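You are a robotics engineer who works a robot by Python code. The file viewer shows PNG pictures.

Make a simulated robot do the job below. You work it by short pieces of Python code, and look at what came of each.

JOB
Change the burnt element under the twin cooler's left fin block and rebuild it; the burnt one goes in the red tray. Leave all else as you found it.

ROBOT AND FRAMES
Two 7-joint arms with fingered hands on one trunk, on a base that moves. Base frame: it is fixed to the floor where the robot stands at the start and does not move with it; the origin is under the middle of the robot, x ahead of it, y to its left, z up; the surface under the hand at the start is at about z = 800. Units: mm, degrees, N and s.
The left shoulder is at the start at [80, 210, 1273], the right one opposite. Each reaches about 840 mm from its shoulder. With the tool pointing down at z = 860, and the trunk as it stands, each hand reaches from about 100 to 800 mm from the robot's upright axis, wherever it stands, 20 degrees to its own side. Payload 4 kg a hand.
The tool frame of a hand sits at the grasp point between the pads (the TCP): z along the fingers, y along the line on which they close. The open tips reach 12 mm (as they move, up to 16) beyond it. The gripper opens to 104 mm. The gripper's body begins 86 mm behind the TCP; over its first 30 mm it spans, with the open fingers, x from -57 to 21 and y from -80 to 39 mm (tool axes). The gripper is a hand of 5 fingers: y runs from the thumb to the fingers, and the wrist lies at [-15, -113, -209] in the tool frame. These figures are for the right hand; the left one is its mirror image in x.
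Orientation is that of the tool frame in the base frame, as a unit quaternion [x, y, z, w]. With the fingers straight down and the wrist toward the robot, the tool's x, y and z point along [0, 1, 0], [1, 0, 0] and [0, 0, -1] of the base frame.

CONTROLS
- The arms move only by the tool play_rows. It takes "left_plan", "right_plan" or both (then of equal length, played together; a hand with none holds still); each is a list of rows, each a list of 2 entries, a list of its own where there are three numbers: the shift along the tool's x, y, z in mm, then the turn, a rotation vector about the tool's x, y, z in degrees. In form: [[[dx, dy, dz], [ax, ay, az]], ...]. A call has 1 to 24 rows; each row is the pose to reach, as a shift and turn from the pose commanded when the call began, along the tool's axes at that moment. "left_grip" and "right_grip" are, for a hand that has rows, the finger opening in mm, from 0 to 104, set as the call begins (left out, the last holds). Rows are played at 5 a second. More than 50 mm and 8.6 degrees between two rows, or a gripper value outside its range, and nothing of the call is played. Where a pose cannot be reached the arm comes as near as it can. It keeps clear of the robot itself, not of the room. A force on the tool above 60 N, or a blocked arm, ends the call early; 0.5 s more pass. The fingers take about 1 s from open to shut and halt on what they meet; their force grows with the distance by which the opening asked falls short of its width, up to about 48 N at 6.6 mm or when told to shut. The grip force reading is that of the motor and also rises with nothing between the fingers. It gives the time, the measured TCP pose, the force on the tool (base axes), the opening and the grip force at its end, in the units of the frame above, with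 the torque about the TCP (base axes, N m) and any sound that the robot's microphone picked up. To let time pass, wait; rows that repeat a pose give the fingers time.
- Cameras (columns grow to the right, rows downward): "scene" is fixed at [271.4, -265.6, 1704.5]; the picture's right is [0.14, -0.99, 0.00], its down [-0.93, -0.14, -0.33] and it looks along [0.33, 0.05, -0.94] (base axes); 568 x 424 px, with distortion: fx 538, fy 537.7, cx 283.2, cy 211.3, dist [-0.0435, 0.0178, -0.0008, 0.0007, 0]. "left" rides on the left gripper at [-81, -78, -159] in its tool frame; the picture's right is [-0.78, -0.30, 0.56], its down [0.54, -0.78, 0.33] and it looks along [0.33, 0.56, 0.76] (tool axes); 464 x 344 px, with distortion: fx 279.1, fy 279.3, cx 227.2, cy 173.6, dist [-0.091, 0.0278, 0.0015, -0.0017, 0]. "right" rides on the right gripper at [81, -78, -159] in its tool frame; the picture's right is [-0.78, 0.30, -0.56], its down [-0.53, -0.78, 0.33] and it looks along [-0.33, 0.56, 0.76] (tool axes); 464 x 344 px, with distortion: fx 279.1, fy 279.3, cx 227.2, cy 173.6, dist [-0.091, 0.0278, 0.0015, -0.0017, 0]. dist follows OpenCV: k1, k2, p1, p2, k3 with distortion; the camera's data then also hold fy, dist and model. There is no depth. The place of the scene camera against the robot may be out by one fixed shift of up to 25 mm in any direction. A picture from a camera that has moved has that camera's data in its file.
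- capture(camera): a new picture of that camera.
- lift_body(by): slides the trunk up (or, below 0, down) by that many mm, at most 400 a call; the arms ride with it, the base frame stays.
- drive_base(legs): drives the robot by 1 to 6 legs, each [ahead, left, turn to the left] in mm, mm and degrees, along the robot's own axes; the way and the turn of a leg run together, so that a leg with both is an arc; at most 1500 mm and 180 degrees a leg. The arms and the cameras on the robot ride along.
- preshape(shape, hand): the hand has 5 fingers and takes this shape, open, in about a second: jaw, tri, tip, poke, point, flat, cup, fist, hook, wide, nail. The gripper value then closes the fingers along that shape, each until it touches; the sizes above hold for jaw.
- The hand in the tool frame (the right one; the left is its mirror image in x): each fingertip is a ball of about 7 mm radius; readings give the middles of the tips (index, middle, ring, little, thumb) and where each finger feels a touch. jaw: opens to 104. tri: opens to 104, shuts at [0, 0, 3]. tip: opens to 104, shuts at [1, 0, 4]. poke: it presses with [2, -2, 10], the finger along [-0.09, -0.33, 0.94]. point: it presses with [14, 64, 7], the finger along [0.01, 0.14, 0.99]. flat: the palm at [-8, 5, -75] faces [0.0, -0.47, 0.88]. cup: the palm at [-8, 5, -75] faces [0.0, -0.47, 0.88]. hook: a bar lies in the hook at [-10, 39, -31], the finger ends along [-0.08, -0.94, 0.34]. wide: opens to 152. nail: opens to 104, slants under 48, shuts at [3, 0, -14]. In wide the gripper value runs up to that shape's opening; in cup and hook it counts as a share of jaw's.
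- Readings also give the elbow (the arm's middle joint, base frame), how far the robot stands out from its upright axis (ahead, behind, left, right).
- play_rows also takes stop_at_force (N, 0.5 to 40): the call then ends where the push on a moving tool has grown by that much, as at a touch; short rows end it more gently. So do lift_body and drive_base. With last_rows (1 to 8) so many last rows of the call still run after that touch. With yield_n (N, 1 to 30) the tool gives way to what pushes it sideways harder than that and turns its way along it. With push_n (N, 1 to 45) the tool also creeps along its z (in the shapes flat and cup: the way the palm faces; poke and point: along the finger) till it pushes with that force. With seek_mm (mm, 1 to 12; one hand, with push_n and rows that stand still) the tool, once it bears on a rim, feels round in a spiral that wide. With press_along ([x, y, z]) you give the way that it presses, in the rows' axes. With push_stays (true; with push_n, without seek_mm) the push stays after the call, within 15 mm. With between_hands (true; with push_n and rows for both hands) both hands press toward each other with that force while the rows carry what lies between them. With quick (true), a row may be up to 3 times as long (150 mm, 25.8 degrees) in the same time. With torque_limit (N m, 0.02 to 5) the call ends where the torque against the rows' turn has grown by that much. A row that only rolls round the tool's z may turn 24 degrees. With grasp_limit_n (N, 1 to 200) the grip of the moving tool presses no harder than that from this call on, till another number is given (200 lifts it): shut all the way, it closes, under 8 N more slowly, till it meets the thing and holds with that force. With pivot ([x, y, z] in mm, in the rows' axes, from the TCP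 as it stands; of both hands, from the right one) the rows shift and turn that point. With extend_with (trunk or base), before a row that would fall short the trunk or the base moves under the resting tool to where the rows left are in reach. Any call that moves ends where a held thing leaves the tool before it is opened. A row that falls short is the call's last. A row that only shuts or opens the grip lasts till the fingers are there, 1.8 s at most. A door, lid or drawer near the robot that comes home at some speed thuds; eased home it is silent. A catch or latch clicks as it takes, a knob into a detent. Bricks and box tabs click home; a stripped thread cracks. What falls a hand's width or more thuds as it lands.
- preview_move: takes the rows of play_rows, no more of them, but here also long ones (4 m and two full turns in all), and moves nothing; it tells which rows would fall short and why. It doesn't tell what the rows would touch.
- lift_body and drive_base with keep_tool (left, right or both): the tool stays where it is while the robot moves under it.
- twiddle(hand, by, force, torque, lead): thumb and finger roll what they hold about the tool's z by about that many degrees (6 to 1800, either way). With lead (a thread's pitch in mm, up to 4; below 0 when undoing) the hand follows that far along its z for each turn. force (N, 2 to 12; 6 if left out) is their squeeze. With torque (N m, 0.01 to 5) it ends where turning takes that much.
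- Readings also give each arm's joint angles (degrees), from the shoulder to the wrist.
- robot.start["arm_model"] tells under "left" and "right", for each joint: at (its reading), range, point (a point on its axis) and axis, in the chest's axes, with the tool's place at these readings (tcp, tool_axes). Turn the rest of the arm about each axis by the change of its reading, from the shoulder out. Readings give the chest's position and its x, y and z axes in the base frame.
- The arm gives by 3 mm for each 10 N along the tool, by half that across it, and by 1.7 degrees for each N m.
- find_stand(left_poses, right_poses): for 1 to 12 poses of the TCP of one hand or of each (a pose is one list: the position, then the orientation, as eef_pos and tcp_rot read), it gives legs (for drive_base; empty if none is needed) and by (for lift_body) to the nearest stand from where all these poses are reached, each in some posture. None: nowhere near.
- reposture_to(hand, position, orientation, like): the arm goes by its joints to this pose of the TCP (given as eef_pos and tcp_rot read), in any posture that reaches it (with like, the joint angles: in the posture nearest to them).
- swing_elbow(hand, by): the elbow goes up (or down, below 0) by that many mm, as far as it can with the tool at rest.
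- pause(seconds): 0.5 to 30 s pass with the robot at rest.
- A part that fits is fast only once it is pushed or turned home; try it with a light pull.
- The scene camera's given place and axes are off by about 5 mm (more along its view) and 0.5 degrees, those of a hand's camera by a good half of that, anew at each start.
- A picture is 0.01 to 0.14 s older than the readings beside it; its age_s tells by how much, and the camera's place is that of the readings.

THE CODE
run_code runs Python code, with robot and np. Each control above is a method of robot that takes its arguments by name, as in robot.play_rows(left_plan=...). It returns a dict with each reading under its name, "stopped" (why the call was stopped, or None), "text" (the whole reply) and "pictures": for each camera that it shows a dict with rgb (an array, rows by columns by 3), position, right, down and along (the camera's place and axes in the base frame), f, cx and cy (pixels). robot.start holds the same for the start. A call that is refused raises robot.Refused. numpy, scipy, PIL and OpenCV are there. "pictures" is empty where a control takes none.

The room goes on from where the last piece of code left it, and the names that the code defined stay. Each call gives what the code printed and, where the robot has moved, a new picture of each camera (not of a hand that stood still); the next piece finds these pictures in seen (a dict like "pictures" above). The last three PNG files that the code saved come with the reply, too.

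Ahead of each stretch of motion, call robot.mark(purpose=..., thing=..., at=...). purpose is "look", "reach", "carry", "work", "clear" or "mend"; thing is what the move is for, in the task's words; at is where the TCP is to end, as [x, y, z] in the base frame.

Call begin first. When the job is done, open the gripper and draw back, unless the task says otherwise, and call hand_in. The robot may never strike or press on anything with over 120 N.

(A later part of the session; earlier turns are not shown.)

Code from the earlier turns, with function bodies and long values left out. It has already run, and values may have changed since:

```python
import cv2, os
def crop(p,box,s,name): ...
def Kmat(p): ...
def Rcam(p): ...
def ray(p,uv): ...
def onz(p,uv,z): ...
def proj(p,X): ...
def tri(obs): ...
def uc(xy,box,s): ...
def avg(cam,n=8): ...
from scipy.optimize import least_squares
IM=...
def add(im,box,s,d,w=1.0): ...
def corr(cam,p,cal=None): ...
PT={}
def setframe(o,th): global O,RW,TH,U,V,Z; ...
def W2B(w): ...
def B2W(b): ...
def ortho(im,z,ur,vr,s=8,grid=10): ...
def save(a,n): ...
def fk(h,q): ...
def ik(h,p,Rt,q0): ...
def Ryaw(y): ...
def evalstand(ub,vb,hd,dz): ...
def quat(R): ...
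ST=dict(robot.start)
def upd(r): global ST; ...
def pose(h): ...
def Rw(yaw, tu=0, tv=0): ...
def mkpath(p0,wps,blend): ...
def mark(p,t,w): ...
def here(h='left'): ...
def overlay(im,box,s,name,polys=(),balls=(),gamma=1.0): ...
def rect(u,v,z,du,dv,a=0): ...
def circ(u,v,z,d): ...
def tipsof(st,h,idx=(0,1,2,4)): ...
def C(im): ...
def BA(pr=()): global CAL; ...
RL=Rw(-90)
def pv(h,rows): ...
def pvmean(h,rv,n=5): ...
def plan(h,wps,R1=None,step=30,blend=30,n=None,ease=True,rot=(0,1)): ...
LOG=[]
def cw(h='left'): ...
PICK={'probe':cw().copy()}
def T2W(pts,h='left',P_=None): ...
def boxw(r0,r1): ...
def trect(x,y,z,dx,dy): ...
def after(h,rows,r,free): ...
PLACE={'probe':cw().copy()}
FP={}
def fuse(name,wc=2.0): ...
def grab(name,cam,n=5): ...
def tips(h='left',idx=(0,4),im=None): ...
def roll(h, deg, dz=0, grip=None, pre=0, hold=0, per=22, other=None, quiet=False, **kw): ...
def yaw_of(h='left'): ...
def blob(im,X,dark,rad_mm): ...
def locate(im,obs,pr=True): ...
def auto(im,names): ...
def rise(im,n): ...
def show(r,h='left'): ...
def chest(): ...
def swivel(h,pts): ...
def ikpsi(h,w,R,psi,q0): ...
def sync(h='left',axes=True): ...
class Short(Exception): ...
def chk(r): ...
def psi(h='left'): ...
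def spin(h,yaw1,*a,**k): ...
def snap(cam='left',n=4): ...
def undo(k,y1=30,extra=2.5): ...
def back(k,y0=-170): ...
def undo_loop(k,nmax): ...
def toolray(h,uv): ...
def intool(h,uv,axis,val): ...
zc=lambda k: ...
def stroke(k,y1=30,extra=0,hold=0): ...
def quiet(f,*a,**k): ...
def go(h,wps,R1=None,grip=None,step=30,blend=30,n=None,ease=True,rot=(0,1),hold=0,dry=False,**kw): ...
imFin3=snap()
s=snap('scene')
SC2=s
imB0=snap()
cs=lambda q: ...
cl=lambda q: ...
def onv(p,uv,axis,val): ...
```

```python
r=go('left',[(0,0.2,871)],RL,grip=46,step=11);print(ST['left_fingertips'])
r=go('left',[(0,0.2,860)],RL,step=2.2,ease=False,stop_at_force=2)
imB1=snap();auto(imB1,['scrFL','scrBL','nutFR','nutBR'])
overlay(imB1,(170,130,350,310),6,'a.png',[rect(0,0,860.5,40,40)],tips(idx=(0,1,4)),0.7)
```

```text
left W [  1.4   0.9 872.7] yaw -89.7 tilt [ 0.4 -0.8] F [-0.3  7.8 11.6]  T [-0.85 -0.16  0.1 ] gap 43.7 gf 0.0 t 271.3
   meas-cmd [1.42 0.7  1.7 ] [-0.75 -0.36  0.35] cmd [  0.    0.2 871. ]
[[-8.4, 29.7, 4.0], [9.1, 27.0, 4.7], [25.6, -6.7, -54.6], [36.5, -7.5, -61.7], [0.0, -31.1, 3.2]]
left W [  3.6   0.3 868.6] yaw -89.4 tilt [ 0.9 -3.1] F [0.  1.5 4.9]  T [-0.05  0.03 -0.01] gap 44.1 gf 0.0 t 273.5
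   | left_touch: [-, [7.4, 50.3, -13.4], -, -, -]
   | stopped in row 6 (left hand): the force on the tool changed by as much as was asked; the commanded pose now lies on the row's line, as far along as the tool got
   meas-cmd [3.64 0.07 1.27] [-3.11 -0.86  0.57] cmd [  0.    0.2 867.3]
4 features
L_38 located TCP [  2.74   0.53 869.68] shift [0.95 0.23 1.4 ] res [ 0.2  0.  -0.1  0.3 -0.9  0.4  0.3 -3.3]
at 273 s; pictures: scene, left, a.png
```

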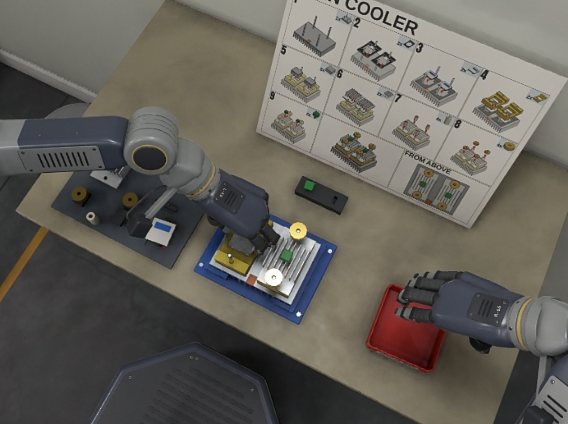

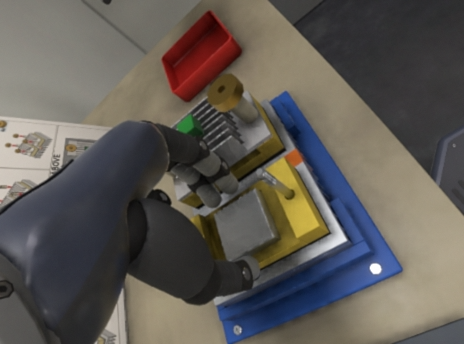

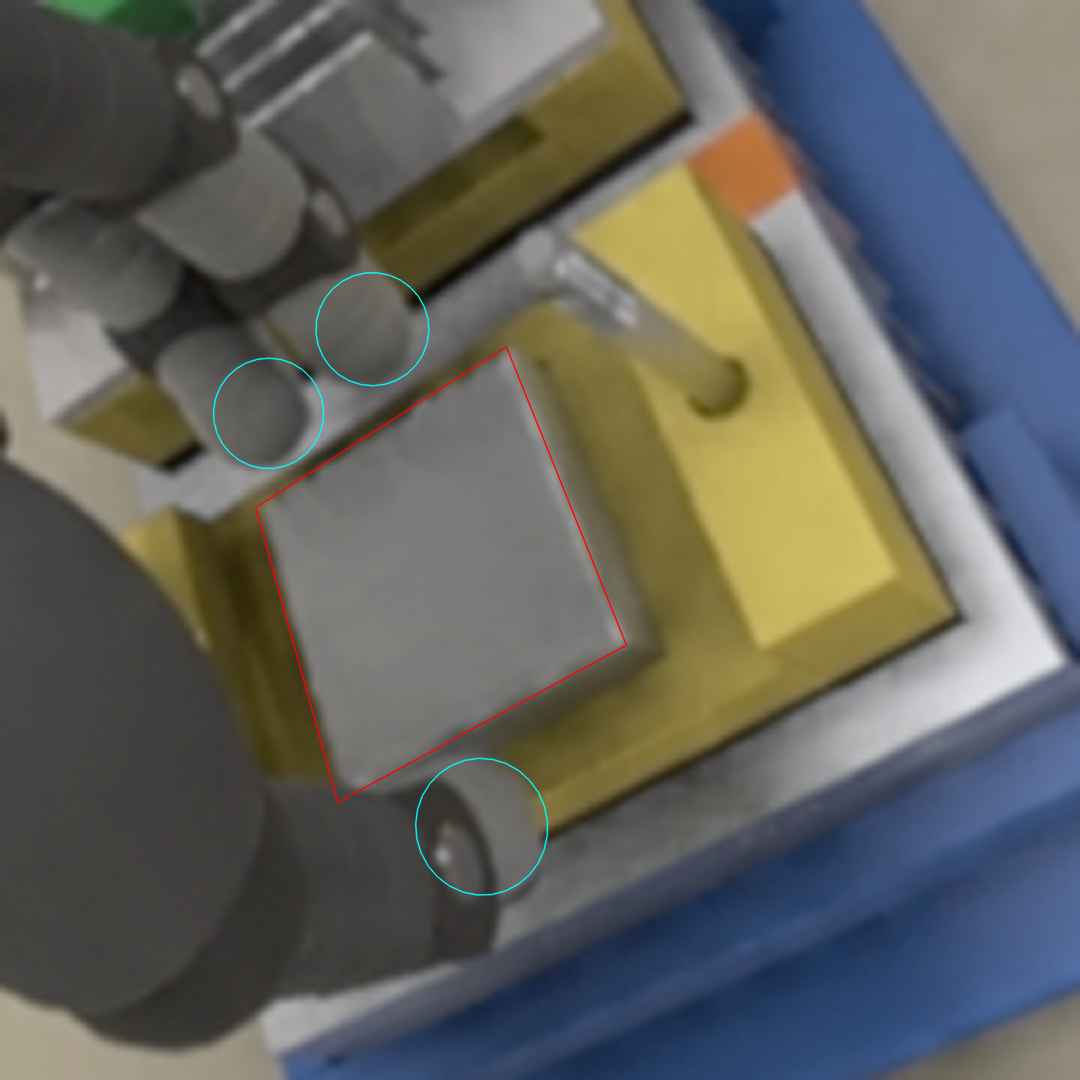

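```python
print(LOG[-1][:900]);sync('left')
mark('mend','metal block on the element',(0,2,925))
r=go('left',[(0,3,880),(0,2,925)],RL,step=12,blend=5)
r=upd(robot.preshape(shape='tip',hand='left'));show(r)
im=snap();auto(im,['scrFL','scrBL','nutFR','nutBR'])
gR=B2W(PT['greenR'])
overlay(im,(160,100,380,330),5,'a.png',[rect(0,0,860.5,40,40),rect(*gR,16,16),rect(0.5,-75.9,887,56,55),circ(*B2W(PT['nutFR']),26),circ(*B2W(PT['nutBR']),26)],[],0.7)
s=snap('scene');d=np.abs(IM[s][1]['rgb'].astype(int)-IM[SC2][1]['rgb'].astype(int)).max(2)
save(np.hstack([overlay(k,(245,210,340,320),7,None,[],[],0.8) for k in(SC2,s)]),'b.png')
```

```text
time_s: 273.5
left_eef_pos: [524.8, -163.1, 868.6]
left_tcp_rot: [0.987, -0.157, 0.003, 0.028]
left_wrist_force: [0.5, 1.4, 4.9]
left_ft_torque: [-0.04, 0.05, -0.01]
left_finger_gap: 44.1
left_grasp_force: 0.0
left_shape: tri
left_fingertips: [[-8.4, 29.7, 4.0], [9.4, 28.1, 4.4], [25.6, -6.7, -54.6], [35.8, -9.3, -62.2], [0.0, -31.1, 3.2]]
left_touch: [-, [7.4, 50.3, -13.4], -, -, -]
left_joint angles: [36.5, 66.3, -93.9, 94.9, 88.7, -54.4, -38.2]
left_elbow: [529.1, 250.3, 1070.8]
right_eef_pos: [409.8, -461.4, 959.9]
right_tcp_rot: [0.161, 0.987, 0.0, -0.001]
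right_wrist_force: [0.1, 0.5, -0.2]
right_ft_torque: [0.01, -0.02, 0.0]
right_finger_gap: 103.7
right_grasp_force: 0.0
right_shape: jaw
right_fingertips: [[5.7, 58.2, 3.0], [-11.0, 58.9, 3.4], [-27.7, 58.4, 0.0], [-43.1, 56.8, -18.8], [0.2, -59.1, 1.8]]
right_joint angles: [67.4, 55.5, -52.1, 88.1, 89.4, -114.4, -73.2]
right_elbow
sync left [  2.59   0.25 865.98] yaw -89.65 tilt [ 0.58 -1.71] vs tracked [ 2.59  0.05 -1.36] vs meas [-1.05 -0.02 -2.62]
left W [  0.4   1.8 925.5] yaw -89.9 tilt [-0.2 -0. ] F [0.4 0.  0. ]  T [ 0.    0.   -0.03] gap 45.0 gf 0.0 t 275.3
   meas-cmd [ 0.38 -0.19  0.5 ] [-0.04  0.23  0.12] cmd [  0.   2. 925.]
left W [  0.4   1.7 925.3] yaw -89.9 tilt [-0.2 -0. ] F [ 0.4 -0.1  0.2]  T [ 0.   -0.01 -0.02] gap 92.2 gf 0.0 t 276.2
3 features
L_39 located TCP [  0.07   1.8  924.71] shift [-0.09  0.07 -0.62] res [ 0.1  0.5  1.3 -1.7 -0.8  0.1]
at 277 s; pictures: scene, left, a.png, b.png
```

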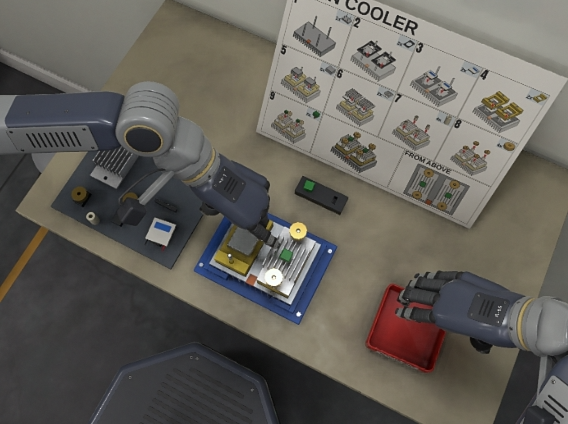

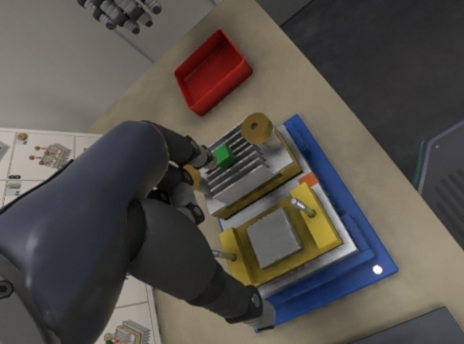

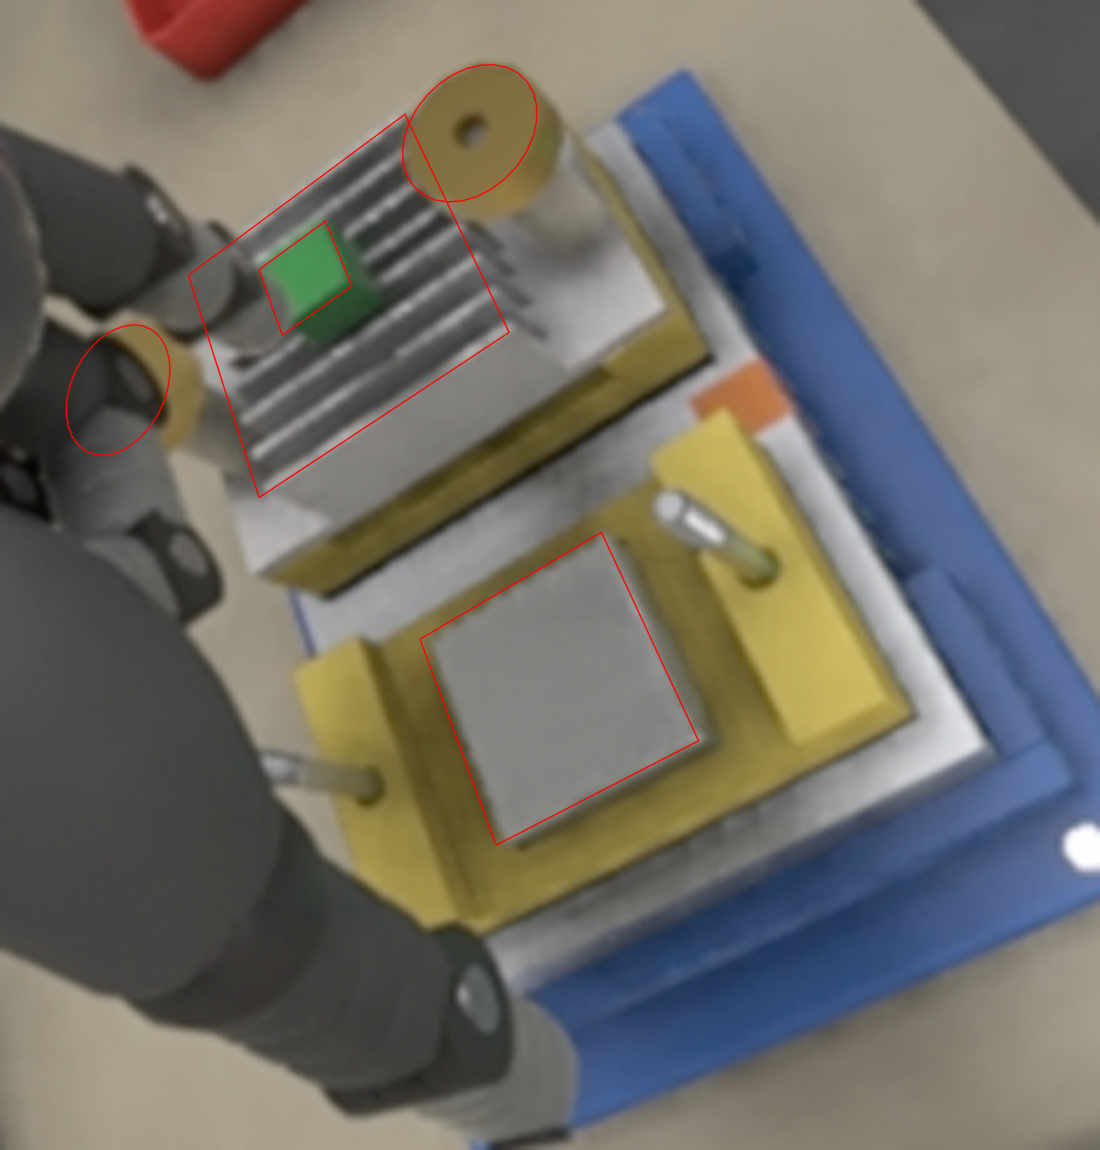

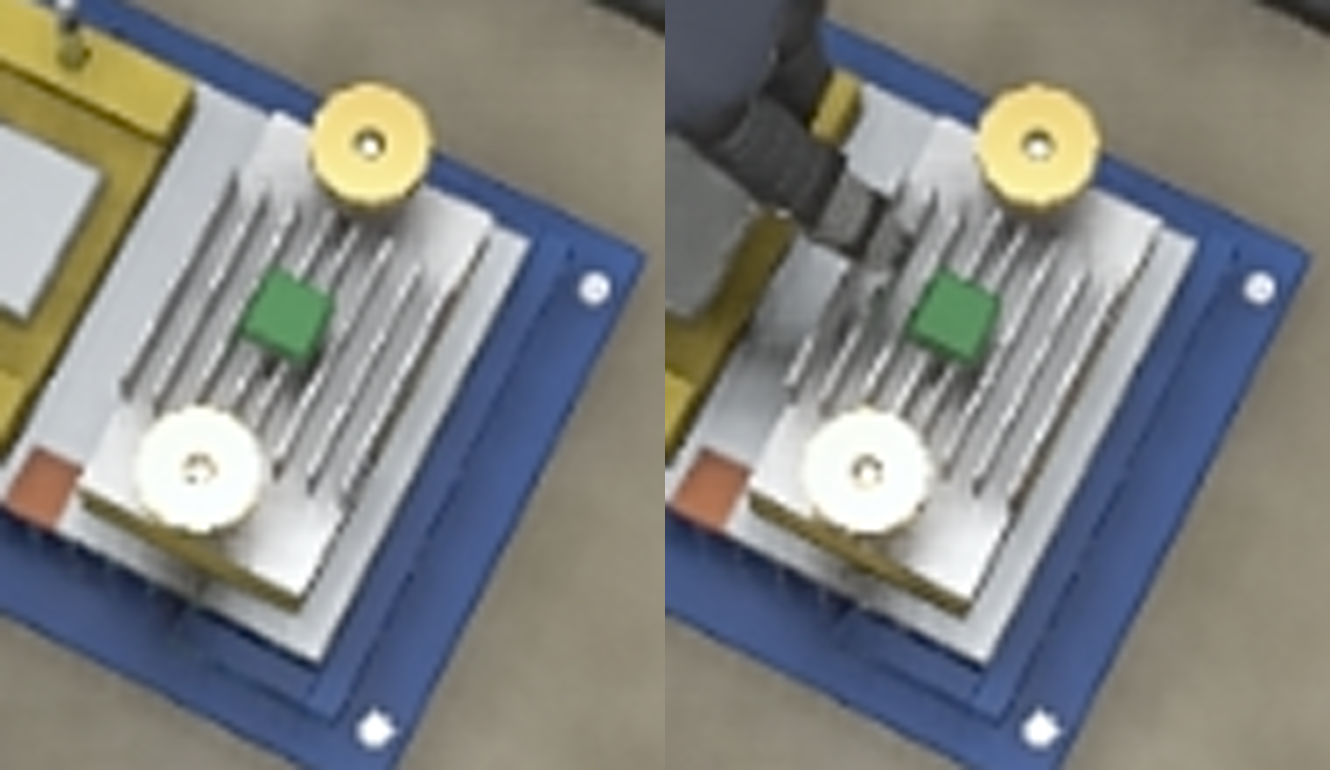

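```python
mark('reach','metal block on the element',(0,0,862))
r=go('left',[(0,0,905)],RL,grip=46,step=7);print(ST['left_fingertips'])
imL=snap('left',8);imS=snap('scene',10);imR=snap('right',10)
overlay(imL,(130,110,290,290),6,'a.png',[],tips(im=imL),0.6)
overlay(imS,(215,185,305,275),11,'b.png',[],tips(im=imL),0.5)
overlay(imR,(225,0,345,110),9,'c.png',[],tips(im=imL),0.6)
```

```text
left W [ -1.    0.8 904.2] yaw -89.9 tilt [-0.2 -0. ] F [ 0.6 -1.2 -0.4]  T [ 0.03 -0.01  0.  ] gap 50.8 gf 5.6 t 277.8
   meas-cmd [-0.98  0.82 -0.8 ] [-0.04  0.23  0.12] cmd [  0.   0. 905.]
[[0.0, 31.3, 4.6], [8.9, -3.0, -47.2], [25.6, -7.1, -56.5], [35.8, -9.3, -62.2], [-0.1, -33.5, 3.0]]
at 278 s; pictures: scene, left, a.png, b.png, c.png
```

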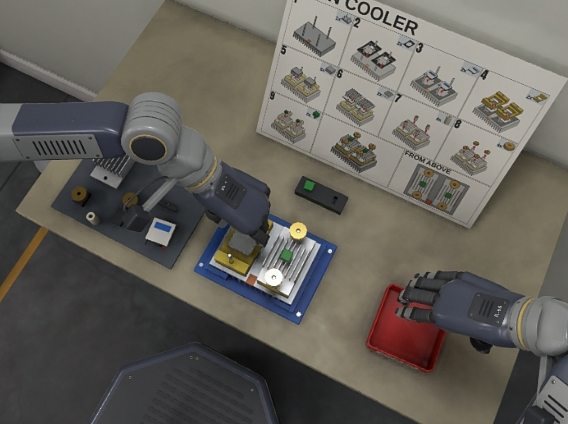

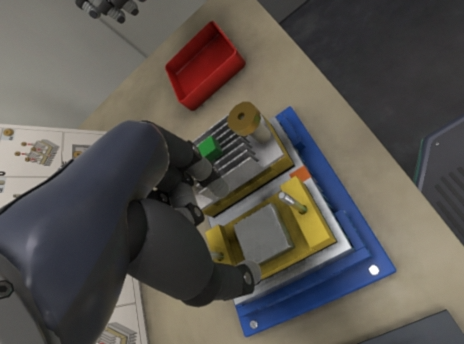

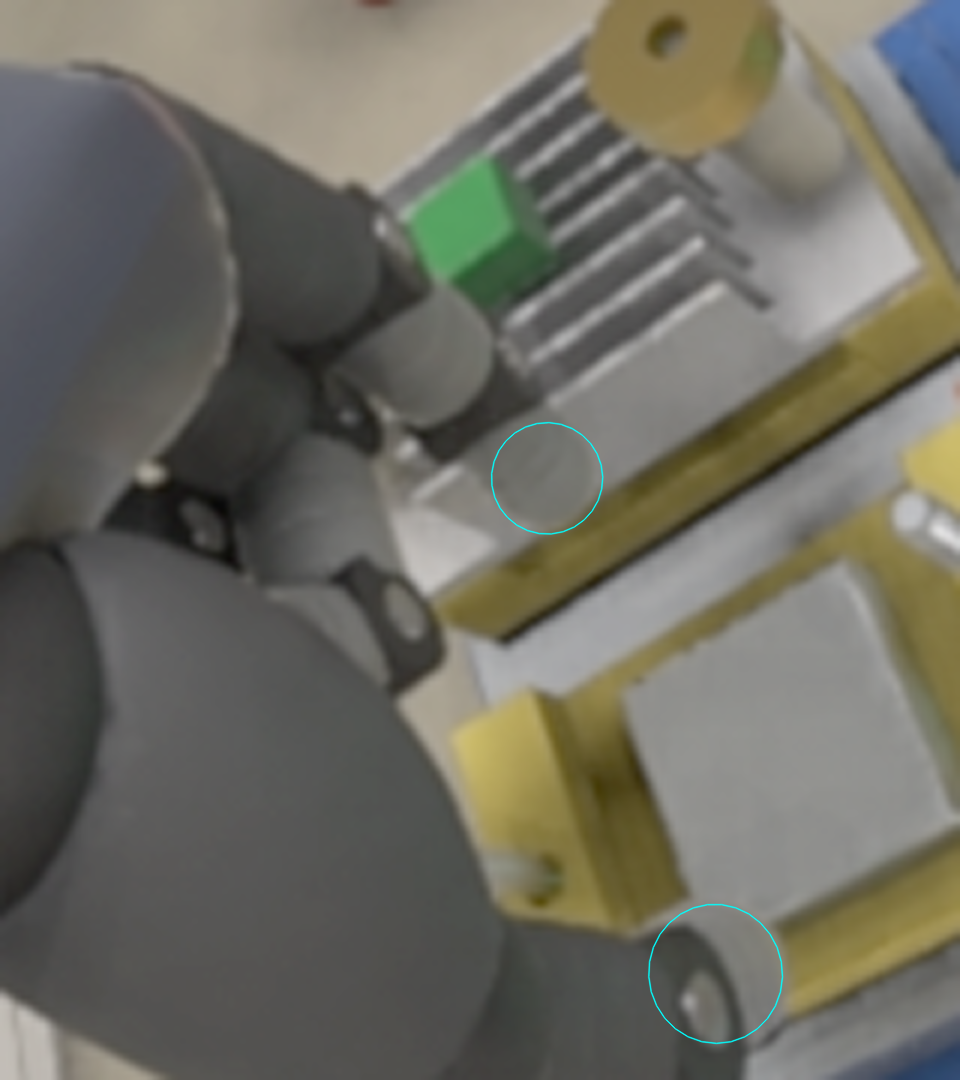

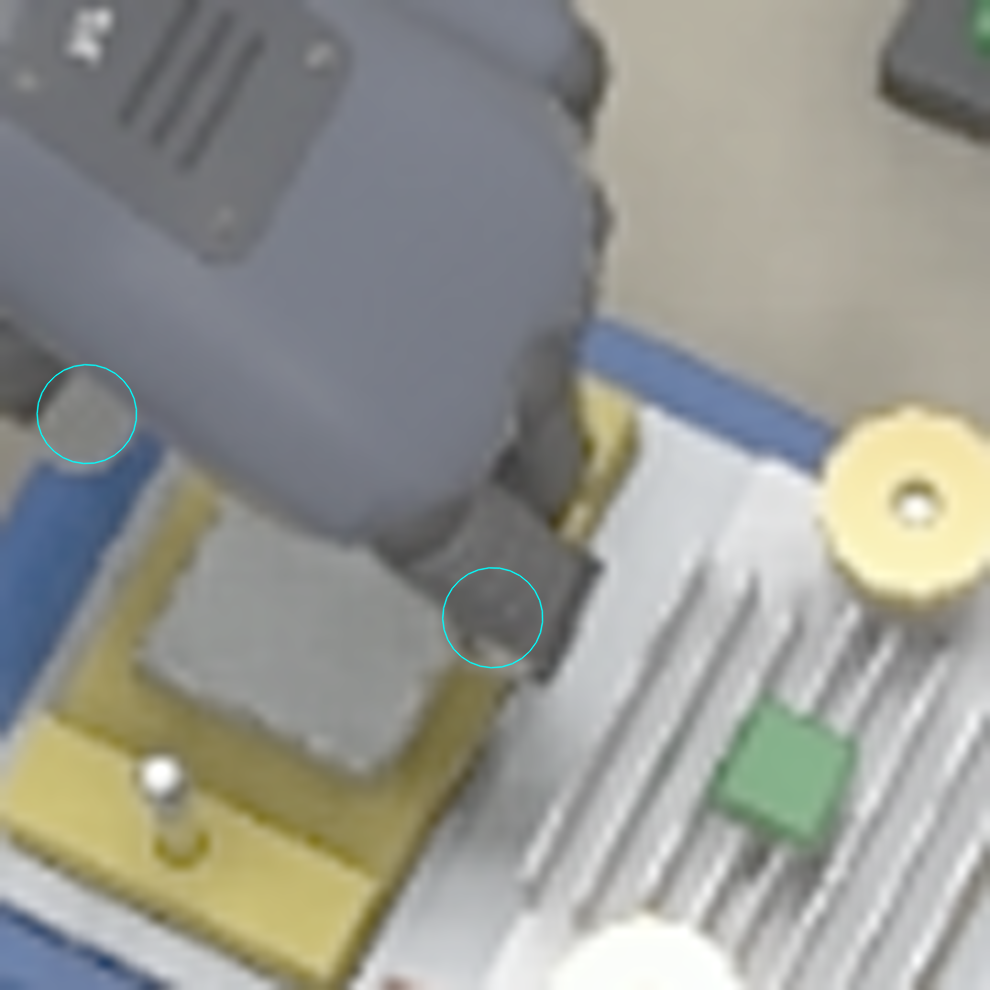

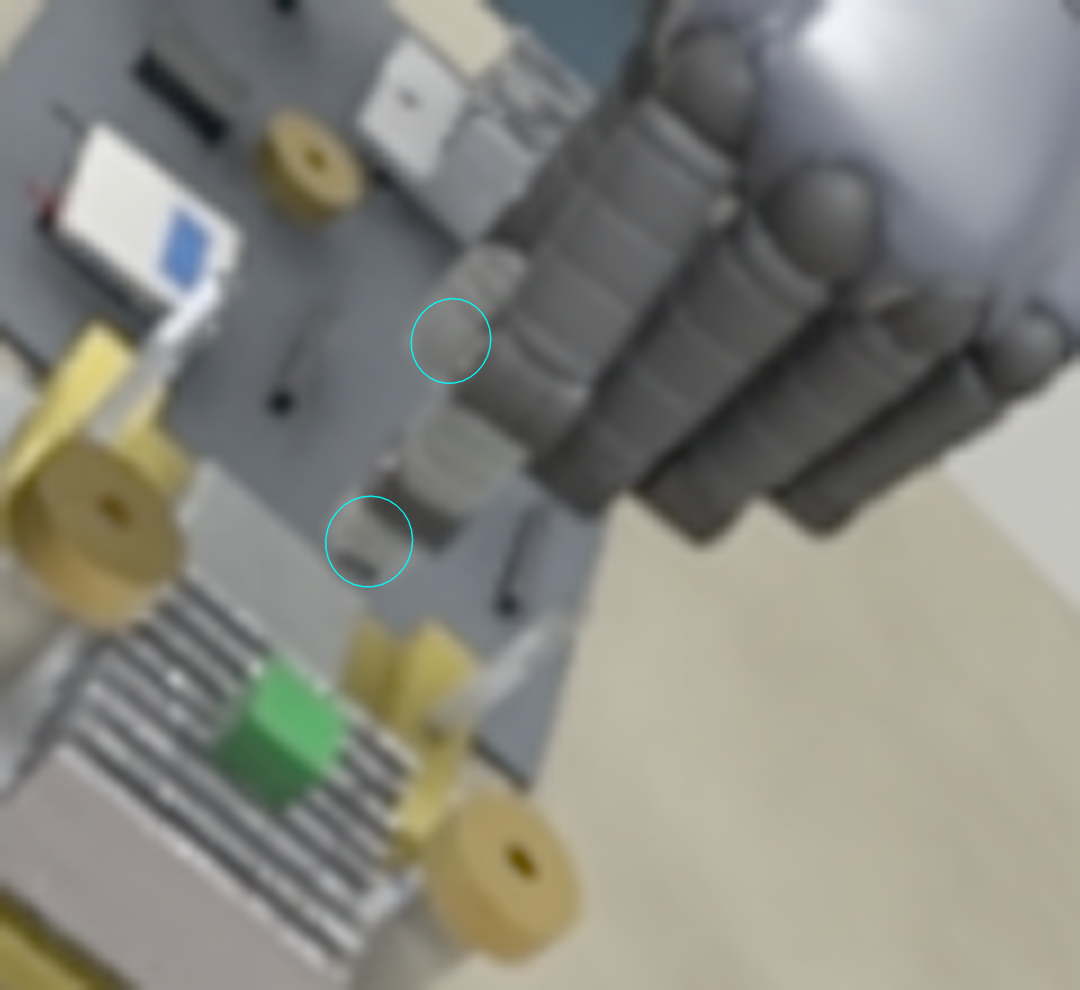

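```python
pT,RT=FP[imL]
tt=lambda X:(RT.T@(X-pT)).round(1)
cL=lambda q:(C(imL),uc(q,(130,110),6));cS=lambda q:(C(imS),uc(q,(215,185),11));cR_=lambda q:(C(imR),uc(q,(225,0),9))
for k,ob in {'PIP LR':[cL((392,243)),cR_((470,366))],'PIP LS':[cL((392,243)),cS((505,655))],'DIP LR':[cL((510,347)),cR_((380,485))],'tip LR':[cL((545,476)),cR_((365,545))]}.items():
    X,e=tri(ob);print(k,tt(X),e)
for zt in(-25,-30,-35,-40):
    print('barrel outer edge at z',zt,[tt(onz(*cS(q),pT[2]-zt)) for q in((600,565),(545,682))])
```

```text
PIP LR [-11.3  42.1 -34.4] [array([ 0.22, -0.08]), array([0.11, 0.03])]
PIP LS [-12.5  41.6 -35. ] [array([ 1.18, -0.91]), array([ 0.12, -0.65])]
DIP LR [-7.8 40.7 -9.4] [array([-0.39,  0.15]), array([-0.21, -0.07])]
tip LR [ 0.1 31.9  5.1] [array([ 0.29, -0.11]), array([0.15, 0.05])]
barrel outer edge at z -25 [array([  6. ,  45.8, -25. ]), array([-12. ,  46.8, -25. ])]
barrel outer edge at z -30 [array([  4.7,  46.6, -30. ]), array([-13.2,  47.6, -30. ])]
barrel outer edge at z -35 [array([  3.4,  47.4, -35. ]), array([-14.3,  48.4, -35. ])]
barrel outer edge at z -40 [array([  2.1,  48.1, -40. ]), array([-15.5,  49.1, -40. ])]
at 278 s; pictures: none, as the robot has not moved
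```

```python
def ishift(a,b,uv,r=9):
    ga=cv2.cvtColor(a,cv2.COLOR_RGB2GRAY).astype(np.float32);gb=cv2.cvtColor(b,cv2.COLOR_RGB2GRAY).astype(np.float32)
    t=cv2.getRectSubPix(ga,(2*r+1,2*r+1),tuple(map(float,uv)));t=(t-t.mean())/t.std()
    def f(d):
        q=cv2.getRectSubPix(gb,(2*r+1,2*r+1),(float(uv[0]+d[0]),float(uv[1]+d[1])));return ((q-q.mean())/q.std()-t).ravel()
    s=least_squares(f,[0.01,0.01],diff_step=None,x_scale=1,jac=lambda d:np.stack([(f(d+e*.25)-f(d-e*.25))/.5 for e in np.eye(2)],1));return s.x
def cshift(im):
    out={}
    for n,r in(('nutFR',9),('nutBR',9),('greenR',6),('orange',5),('scrBR',4),('scrFR',4),('scrFL',4)):
        uv=proj(C('S1'),PT0[n])[0];d=ishift(IM['S1'][1]['rgb'],IM[im][1]['rgb'],uv,r)
        out[n]=B2W(onz(C('S1'),uv+d,PT0[n][2]))-B2W(PT0[n]);print(n,out[n][:2].round(2),end='; ')
    print();return out
PT0={k:v.copy() for k,v in PT.items()}
cshift(SC2);o=cshift(imS)
for z in(-9,): print('thumb IP',intool('left',uc((700,1003),(130,110),6),0,z))
```

```text
nutFR [-0.33  0.13]; nutBR [-0.2   0.22]; greenR [-0.81 -0.64]; orange [-0.4   0.26]; scrBR [-0.09 -0.01]; scrFR [-0.02 -0.  ]; scrFL [-0.03 -0.04]; 
nutFR [-0.4  -0.44]; nutBR [-0.31 -0.29]; greenR [-1.02 -1.11]; orange [-0.3  -0.29]; scrBR [-0.01 -0.01]; scrFR [-0.01  0.  ]; scrFL [-0.06  0.01]; 
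thumb IP [ -9.         -41.52154409 -19.5389892 ]
at 278 s; pictures: none, as the robot has not moved
```

```python
def setshift(du,dv):
    global SO
    SO=np.array([du,dv])
    for n in('nutFR','nutBR','greenR','orange','nutFL','nutBL','greenL'): PT[n]=PT0[n]+du*U+dv*V
setshift(-0.35,-0.37)
r=go('left',[(-0.2,1.2,893)],RL,grip=45,step=6,hold=1);print(ST['left_fingertips'])
r=go('left',[(-0.2,1.2,860)],RL,step=3,ease=False,stop_at_force=2);print(ST['left_fingertips'])
imB1=snap();auto(imB1,['scrFL','scrBL','nutFR'])
overlay(imB1,(170,130,350,310),6,'a.png',[rect(*SO,860.5,40,40)],tips(),0.7)
```

```text
left W [  0.4   1.2 892.8] yaw -89.8 tilt [-0.2 -0. ] F [-0.6  0.2  0.6]  T [-0.03  0.01  0.  ] gap 43.7 gf 0.1 t 278.8
   meas-cmd [ 0.58 -0.02 -0.2 ] [-0.04  0.23  0.23] cmd [ -0.2   1.2 893. ]
[[-0.3, 28.9, 4.0], [8.9, -3.0, -47.2], [25.6, -7.1, -56.5], [35.8, -9.3, -62.2], [-0.7, -30.4, 3.2]]
left W [ -0.9   1.  861.9] yaw -89.9 tilt [-0.2 -0. ] F [ 0.5 -0.3  1.6]  T [-0.07  0.02  0.01] gap 44.8 gf 0.0 t 282.0
   | left_touch: [[-0.2, 29.7, 10.9], -, -, -, -]
   | stopped in row 12 (left hand): the force on the tool changed by as much as was asked; the commanded pose now lies on the row's line, as far along as the tool got
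   meas-cmd [-0.75 -0.15 -0.  ] [-0.04  0.23  0.12] cmd [ -0.2   1.2 861.9]
[[-0.2, 29.5, 4.0], [8.9, -3.0, -47.2], [25.6, -7.1, -56.5], [35.8, -9.3, -62.2], [-0.7, -30.4, 3.2]]
3 features
L_44 located TCP [ -0.69   1.61 863.4 ] shift [-0.15  0.67  1.33] res [ 0.1 -0.1 -0.1  0.2 -0.1 -0.1]
at 282 s; pictures: scene, left, a.png
```

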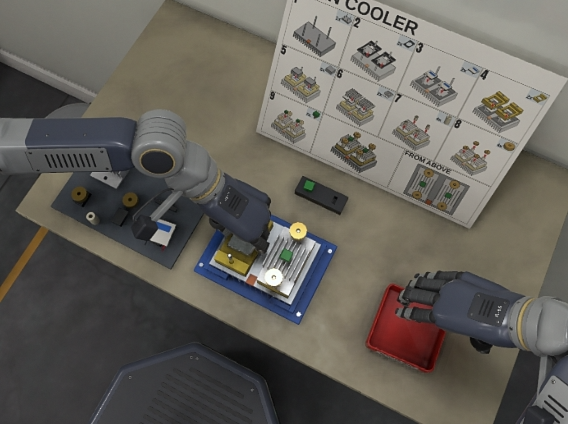

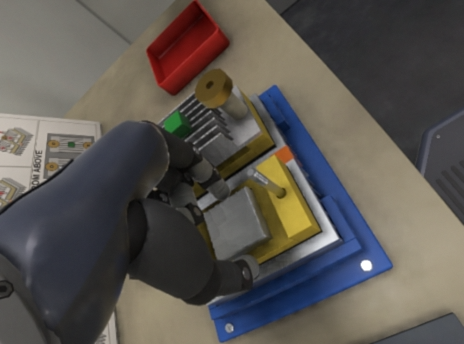

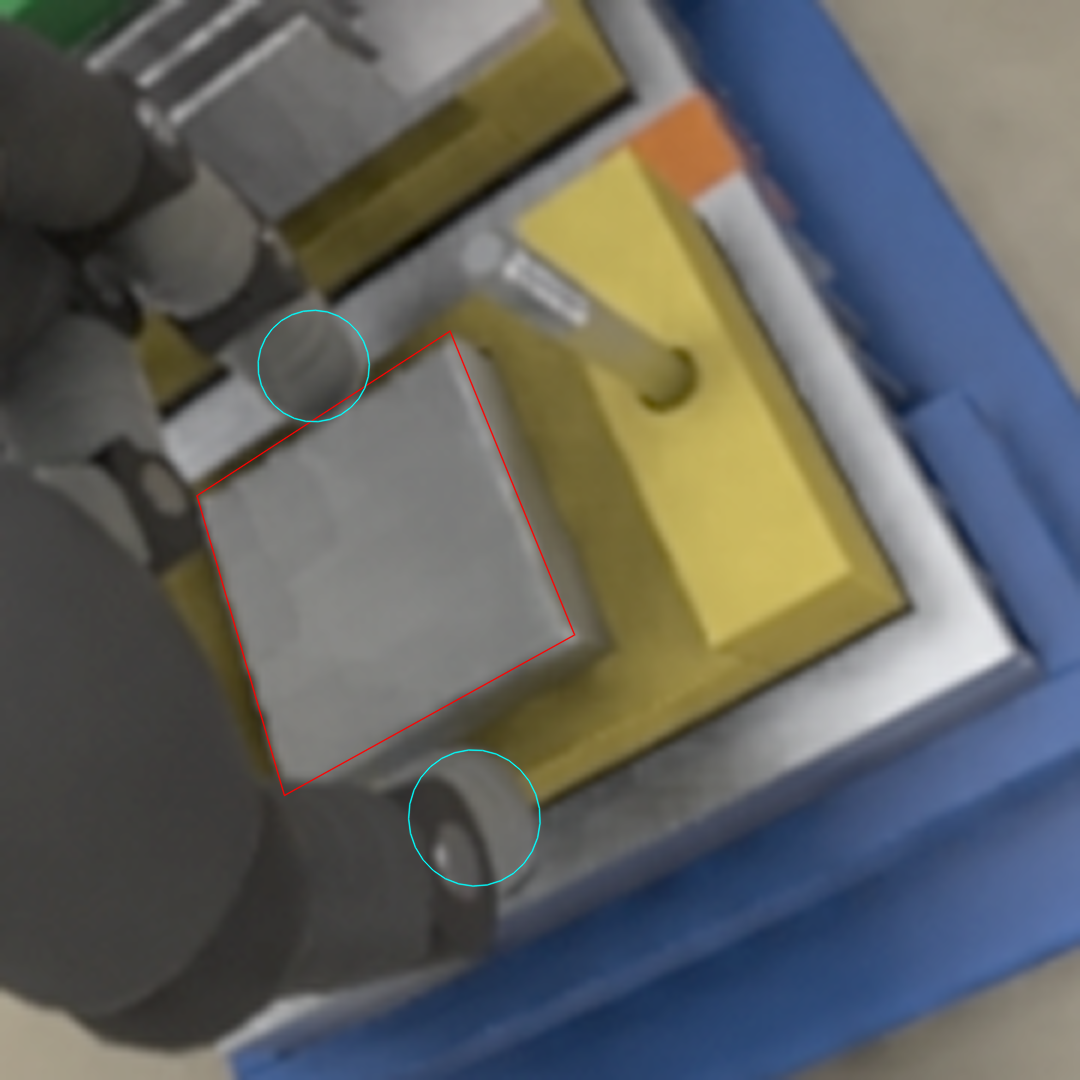

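```python
r=go('left',[(0,0.2,862.2)],grip=0,n=1,hold=2,grasp_limit_n=9);print(ST['left_fingertips'])
PICK['blk']=cw().copy();imB2=snap();auto(imB2,['scrFL','scrBL','nutFR'])
mark('carry','metal block to the mat',(-52,221.5,836))
r=go('left',[(0,0.2,892)],step=5,ease=False,stop_at_force=4);print(ST['left_fingertips'])
imB3=snap()
save(np.hstack([overlay(k,(175,150,325,300),5,None,[],[],0.7) for k in(imB2,imB3)]),'a.png')
```

```text
left W [ -0.2   0.4 864.5] yaw -89.9 tilt [-0.2 -0. ] F [0.6 0.2 1.8] Fm [-0.2 -0.5  0.9] T [-0.12  0.01  0.09] gap 36.8 gf 9.0 t 283.0
   | left_touch: [[-1.5, 27.5, 9.8], -, -, -, [4.4, -27.3, 9.9]]
   meas-cmd [-0.22  0.25  2.3 ] [-0.04  0.23  0.12] cmd [  0.    0.2 862.2]
[[0.4, 26.0, 4.2], [9.4, -3.9, -50.1], [25.4, -7.4, -58.9], [35.8, -8.0, -65.7], [0.0, -26.2, 2.8]]
3 features
L_45 located TCP [ -0.41   0.47 864.76] shift [-0.35  0.44  1.38] res [ 0.1  0.  -0.1  0.1 -0.1 -0.1]
left W [ -0.2  -0.1 875.6] yaw -89.9 tilt [-0.2  0.1] F [ 0.1 -0.5  0.1]  T [ 0.01 -0.05 -0.02] gap 20.5 gf 8.8 t 284.5
   | stopped in row 5 (left hand): the held thing left the tool; the commanded pose is now the measured one
   meas-cmd [-0.25 -0.29  0.  ] [0.08 0.24 0.12] cmd [  0.    0.2 875.6]
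[[-2.0, 9.0, 1.3], [8.9, -2.4, -58.2], [25.1, -5.0, -63.2], [36.5, -5.8, -69.0], [-1.2, -9.5, -0.7]]
at 285 s; pictures: scene, left, a.png
```

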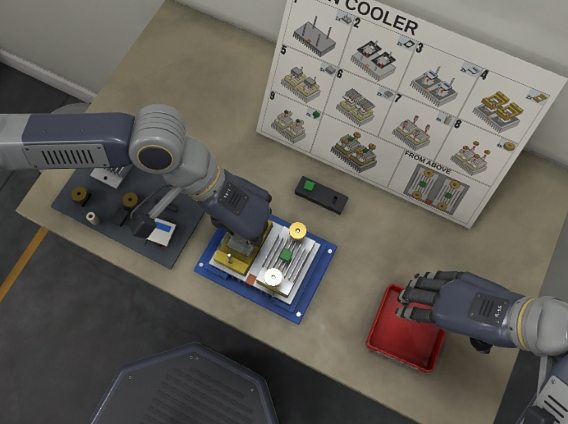

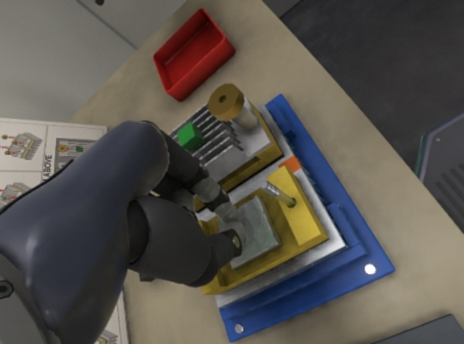

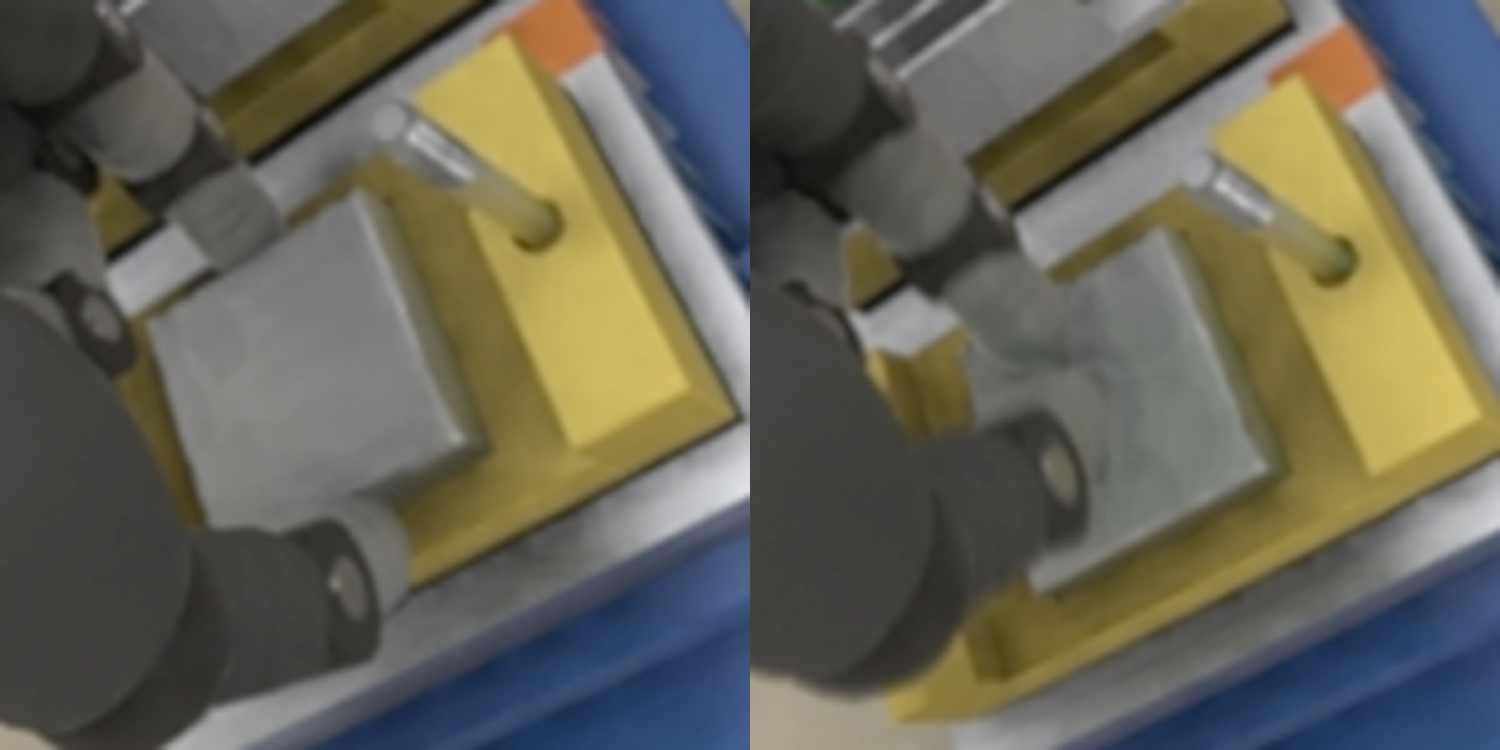

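```python
mark('reach','burnt element (nail pinch made ready)',cw('right'))
r=upd(robot.preshape(shape='nail',hand='right'));print(ST['right_fingertips'],ST['right_finger_gap'])
r=go('right',[cw('right')],grip=46,n=1,hold=2);print(ST['right_fingertips'])
imR=snap('right',8);imS=snap('scene',10)
overlay(imR,(160,100,340,330),5,'a.png',[],tips('right',im=imR),0.5)
overlay(imS,(385,255,505,365),9,'b.png',[],tips('right',im=imR),0.5)
```

```text
[[0.2, 58.1, 3.7], [-9.4, -4.3, -45.1], [-24.7, -7.4, -53.4], [-36.9, -9.4, -55.9], [0.2, -59.1, 1.8]] 103.6
right W [ -10.  -320.1  960.2] yaw 90.1 tilt [-0.1 -0. ] F [-0.4 -0.4 -0.5] Fm [ 0.2 -0.1 -0.1] T [0.01 0.01 0.01] gap 46.3 gf 0.1 t 287.6
   meas-cmd [ 0.57 -1.07  0.24] [0.12 0.26 0.12] cmd [ -10.6 -319.1  960. ]
[[1.7, 29.6, -13.7], [-8.9, -4.5, -47.1], [-25.4, -7.1, -56.4], [-36.0, -8.0, -62.2], [1.2, -31.0, -15.0]]
at 289 s; pictures: scene, right, left, a.png, b.png
```

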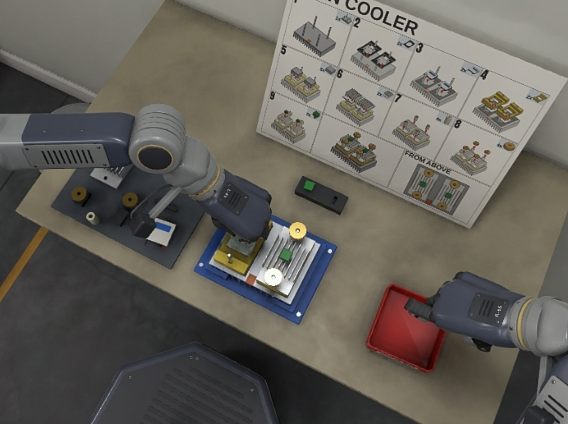

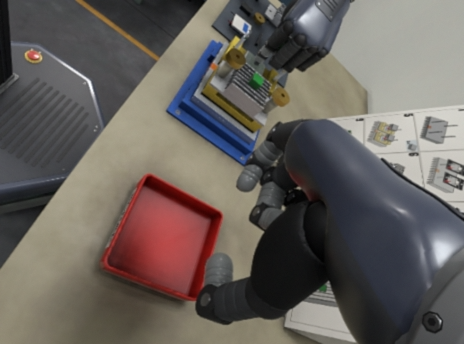

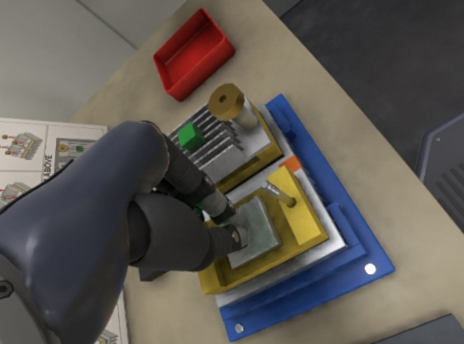

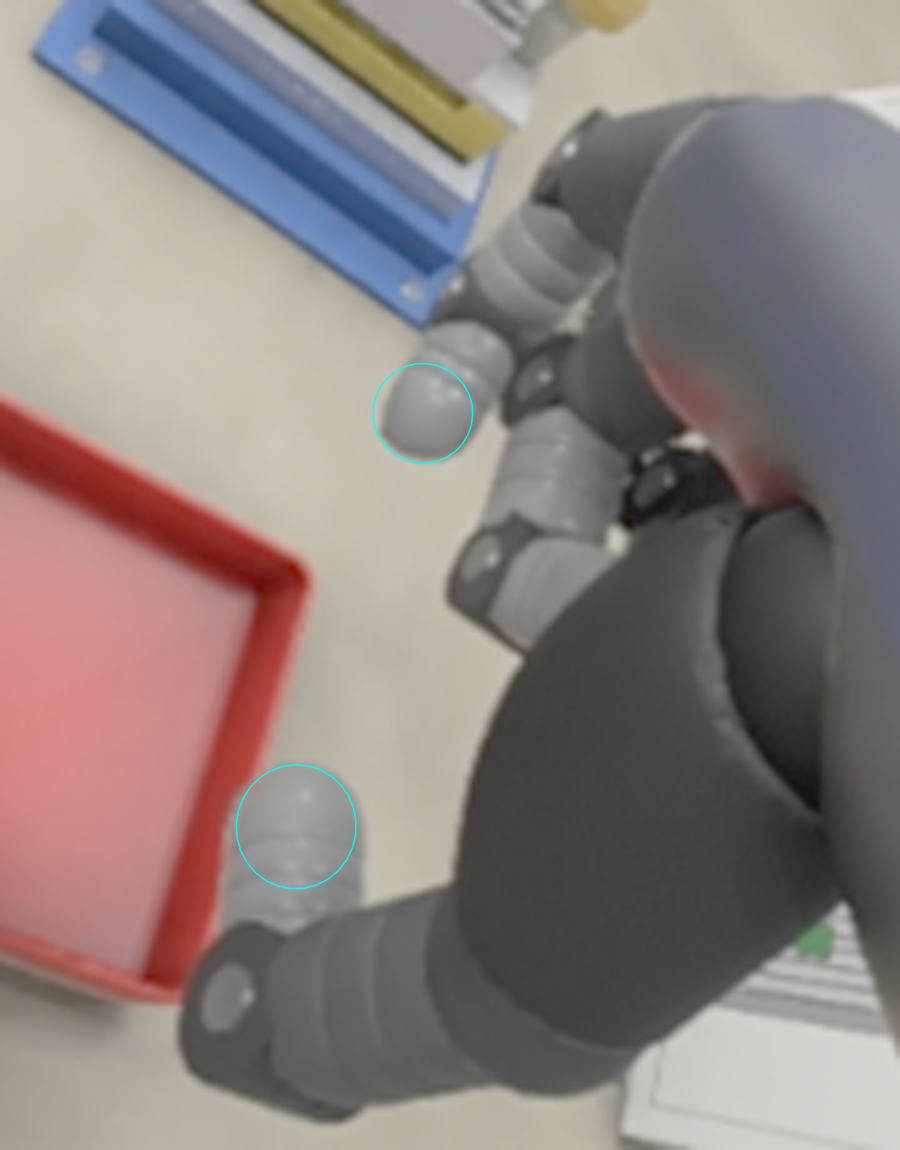

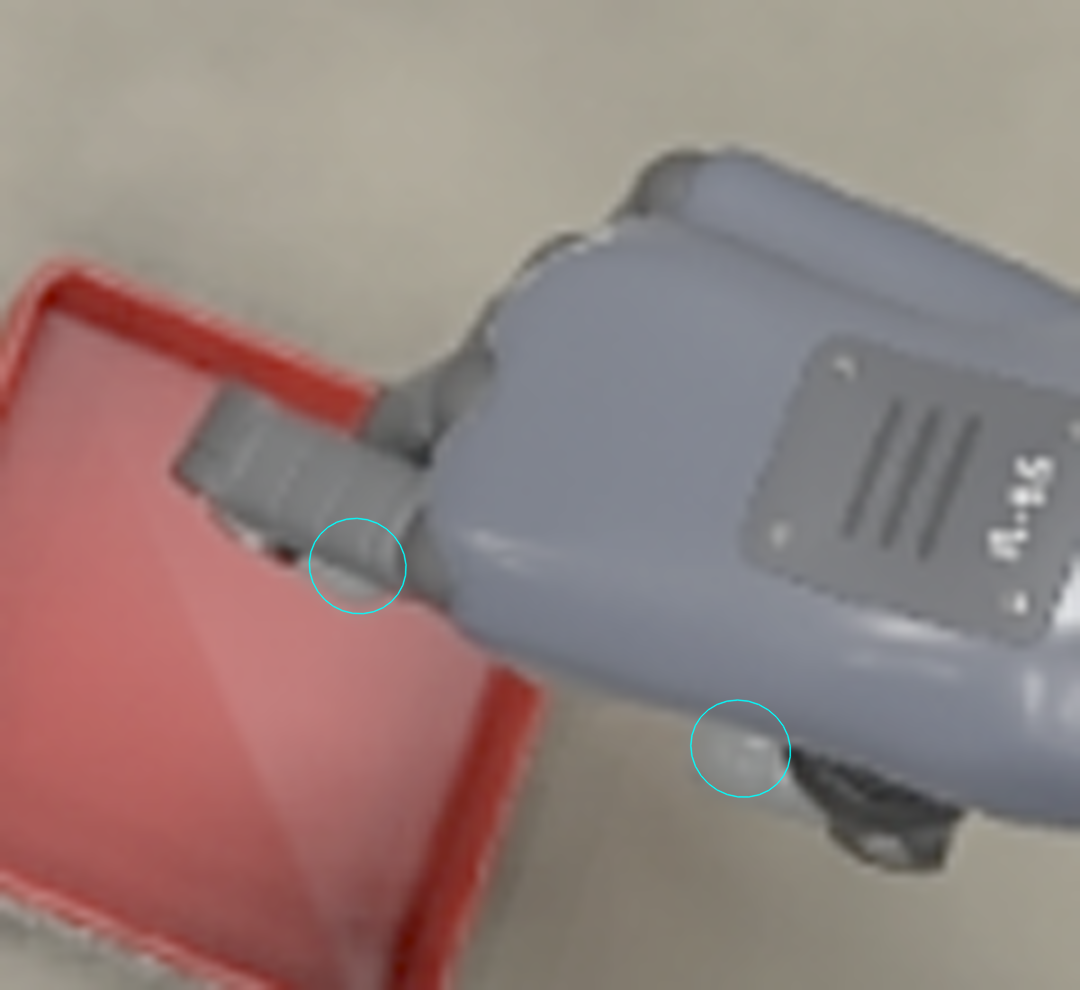

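```python
def hl(v,zs,u0=-55,u1=55): return [[(u0,v,z),(u1,v,z)] for z in zs]
overlay('L7',(340,70,430,160),11,'a.png',[[(49.3,-48,z),(38,-48,z)] for z in range(835,870,5)]+[[(49.3,-48,830),(49.3,-48,870)],[(33,-48,830),(33,-48,870)]],[],0.6)
overlay('L_15',(85,0,205,100),9,'b.png',[[(u,28,z),(u+8,28,z)] for z in range(835,870,5) for u in(-57,49,-10)]+[[(u,28,830),(u,28,870)] for u in(-49.3,-33,33,49.3)],[],0.6)
overlay(imFin3,(130,0,270,90),8,'c.png',[[(u,28,z),(u+8,28,z)] for z in range(835,870,5) for u in(-57,49,-10)]+[[(u,28,830),(u,28,870)] for u in(-49.3,-33,33,49.3)],[],0.6)
```

```text
at 289 s; pictures: a.png, b.png, c.png
```

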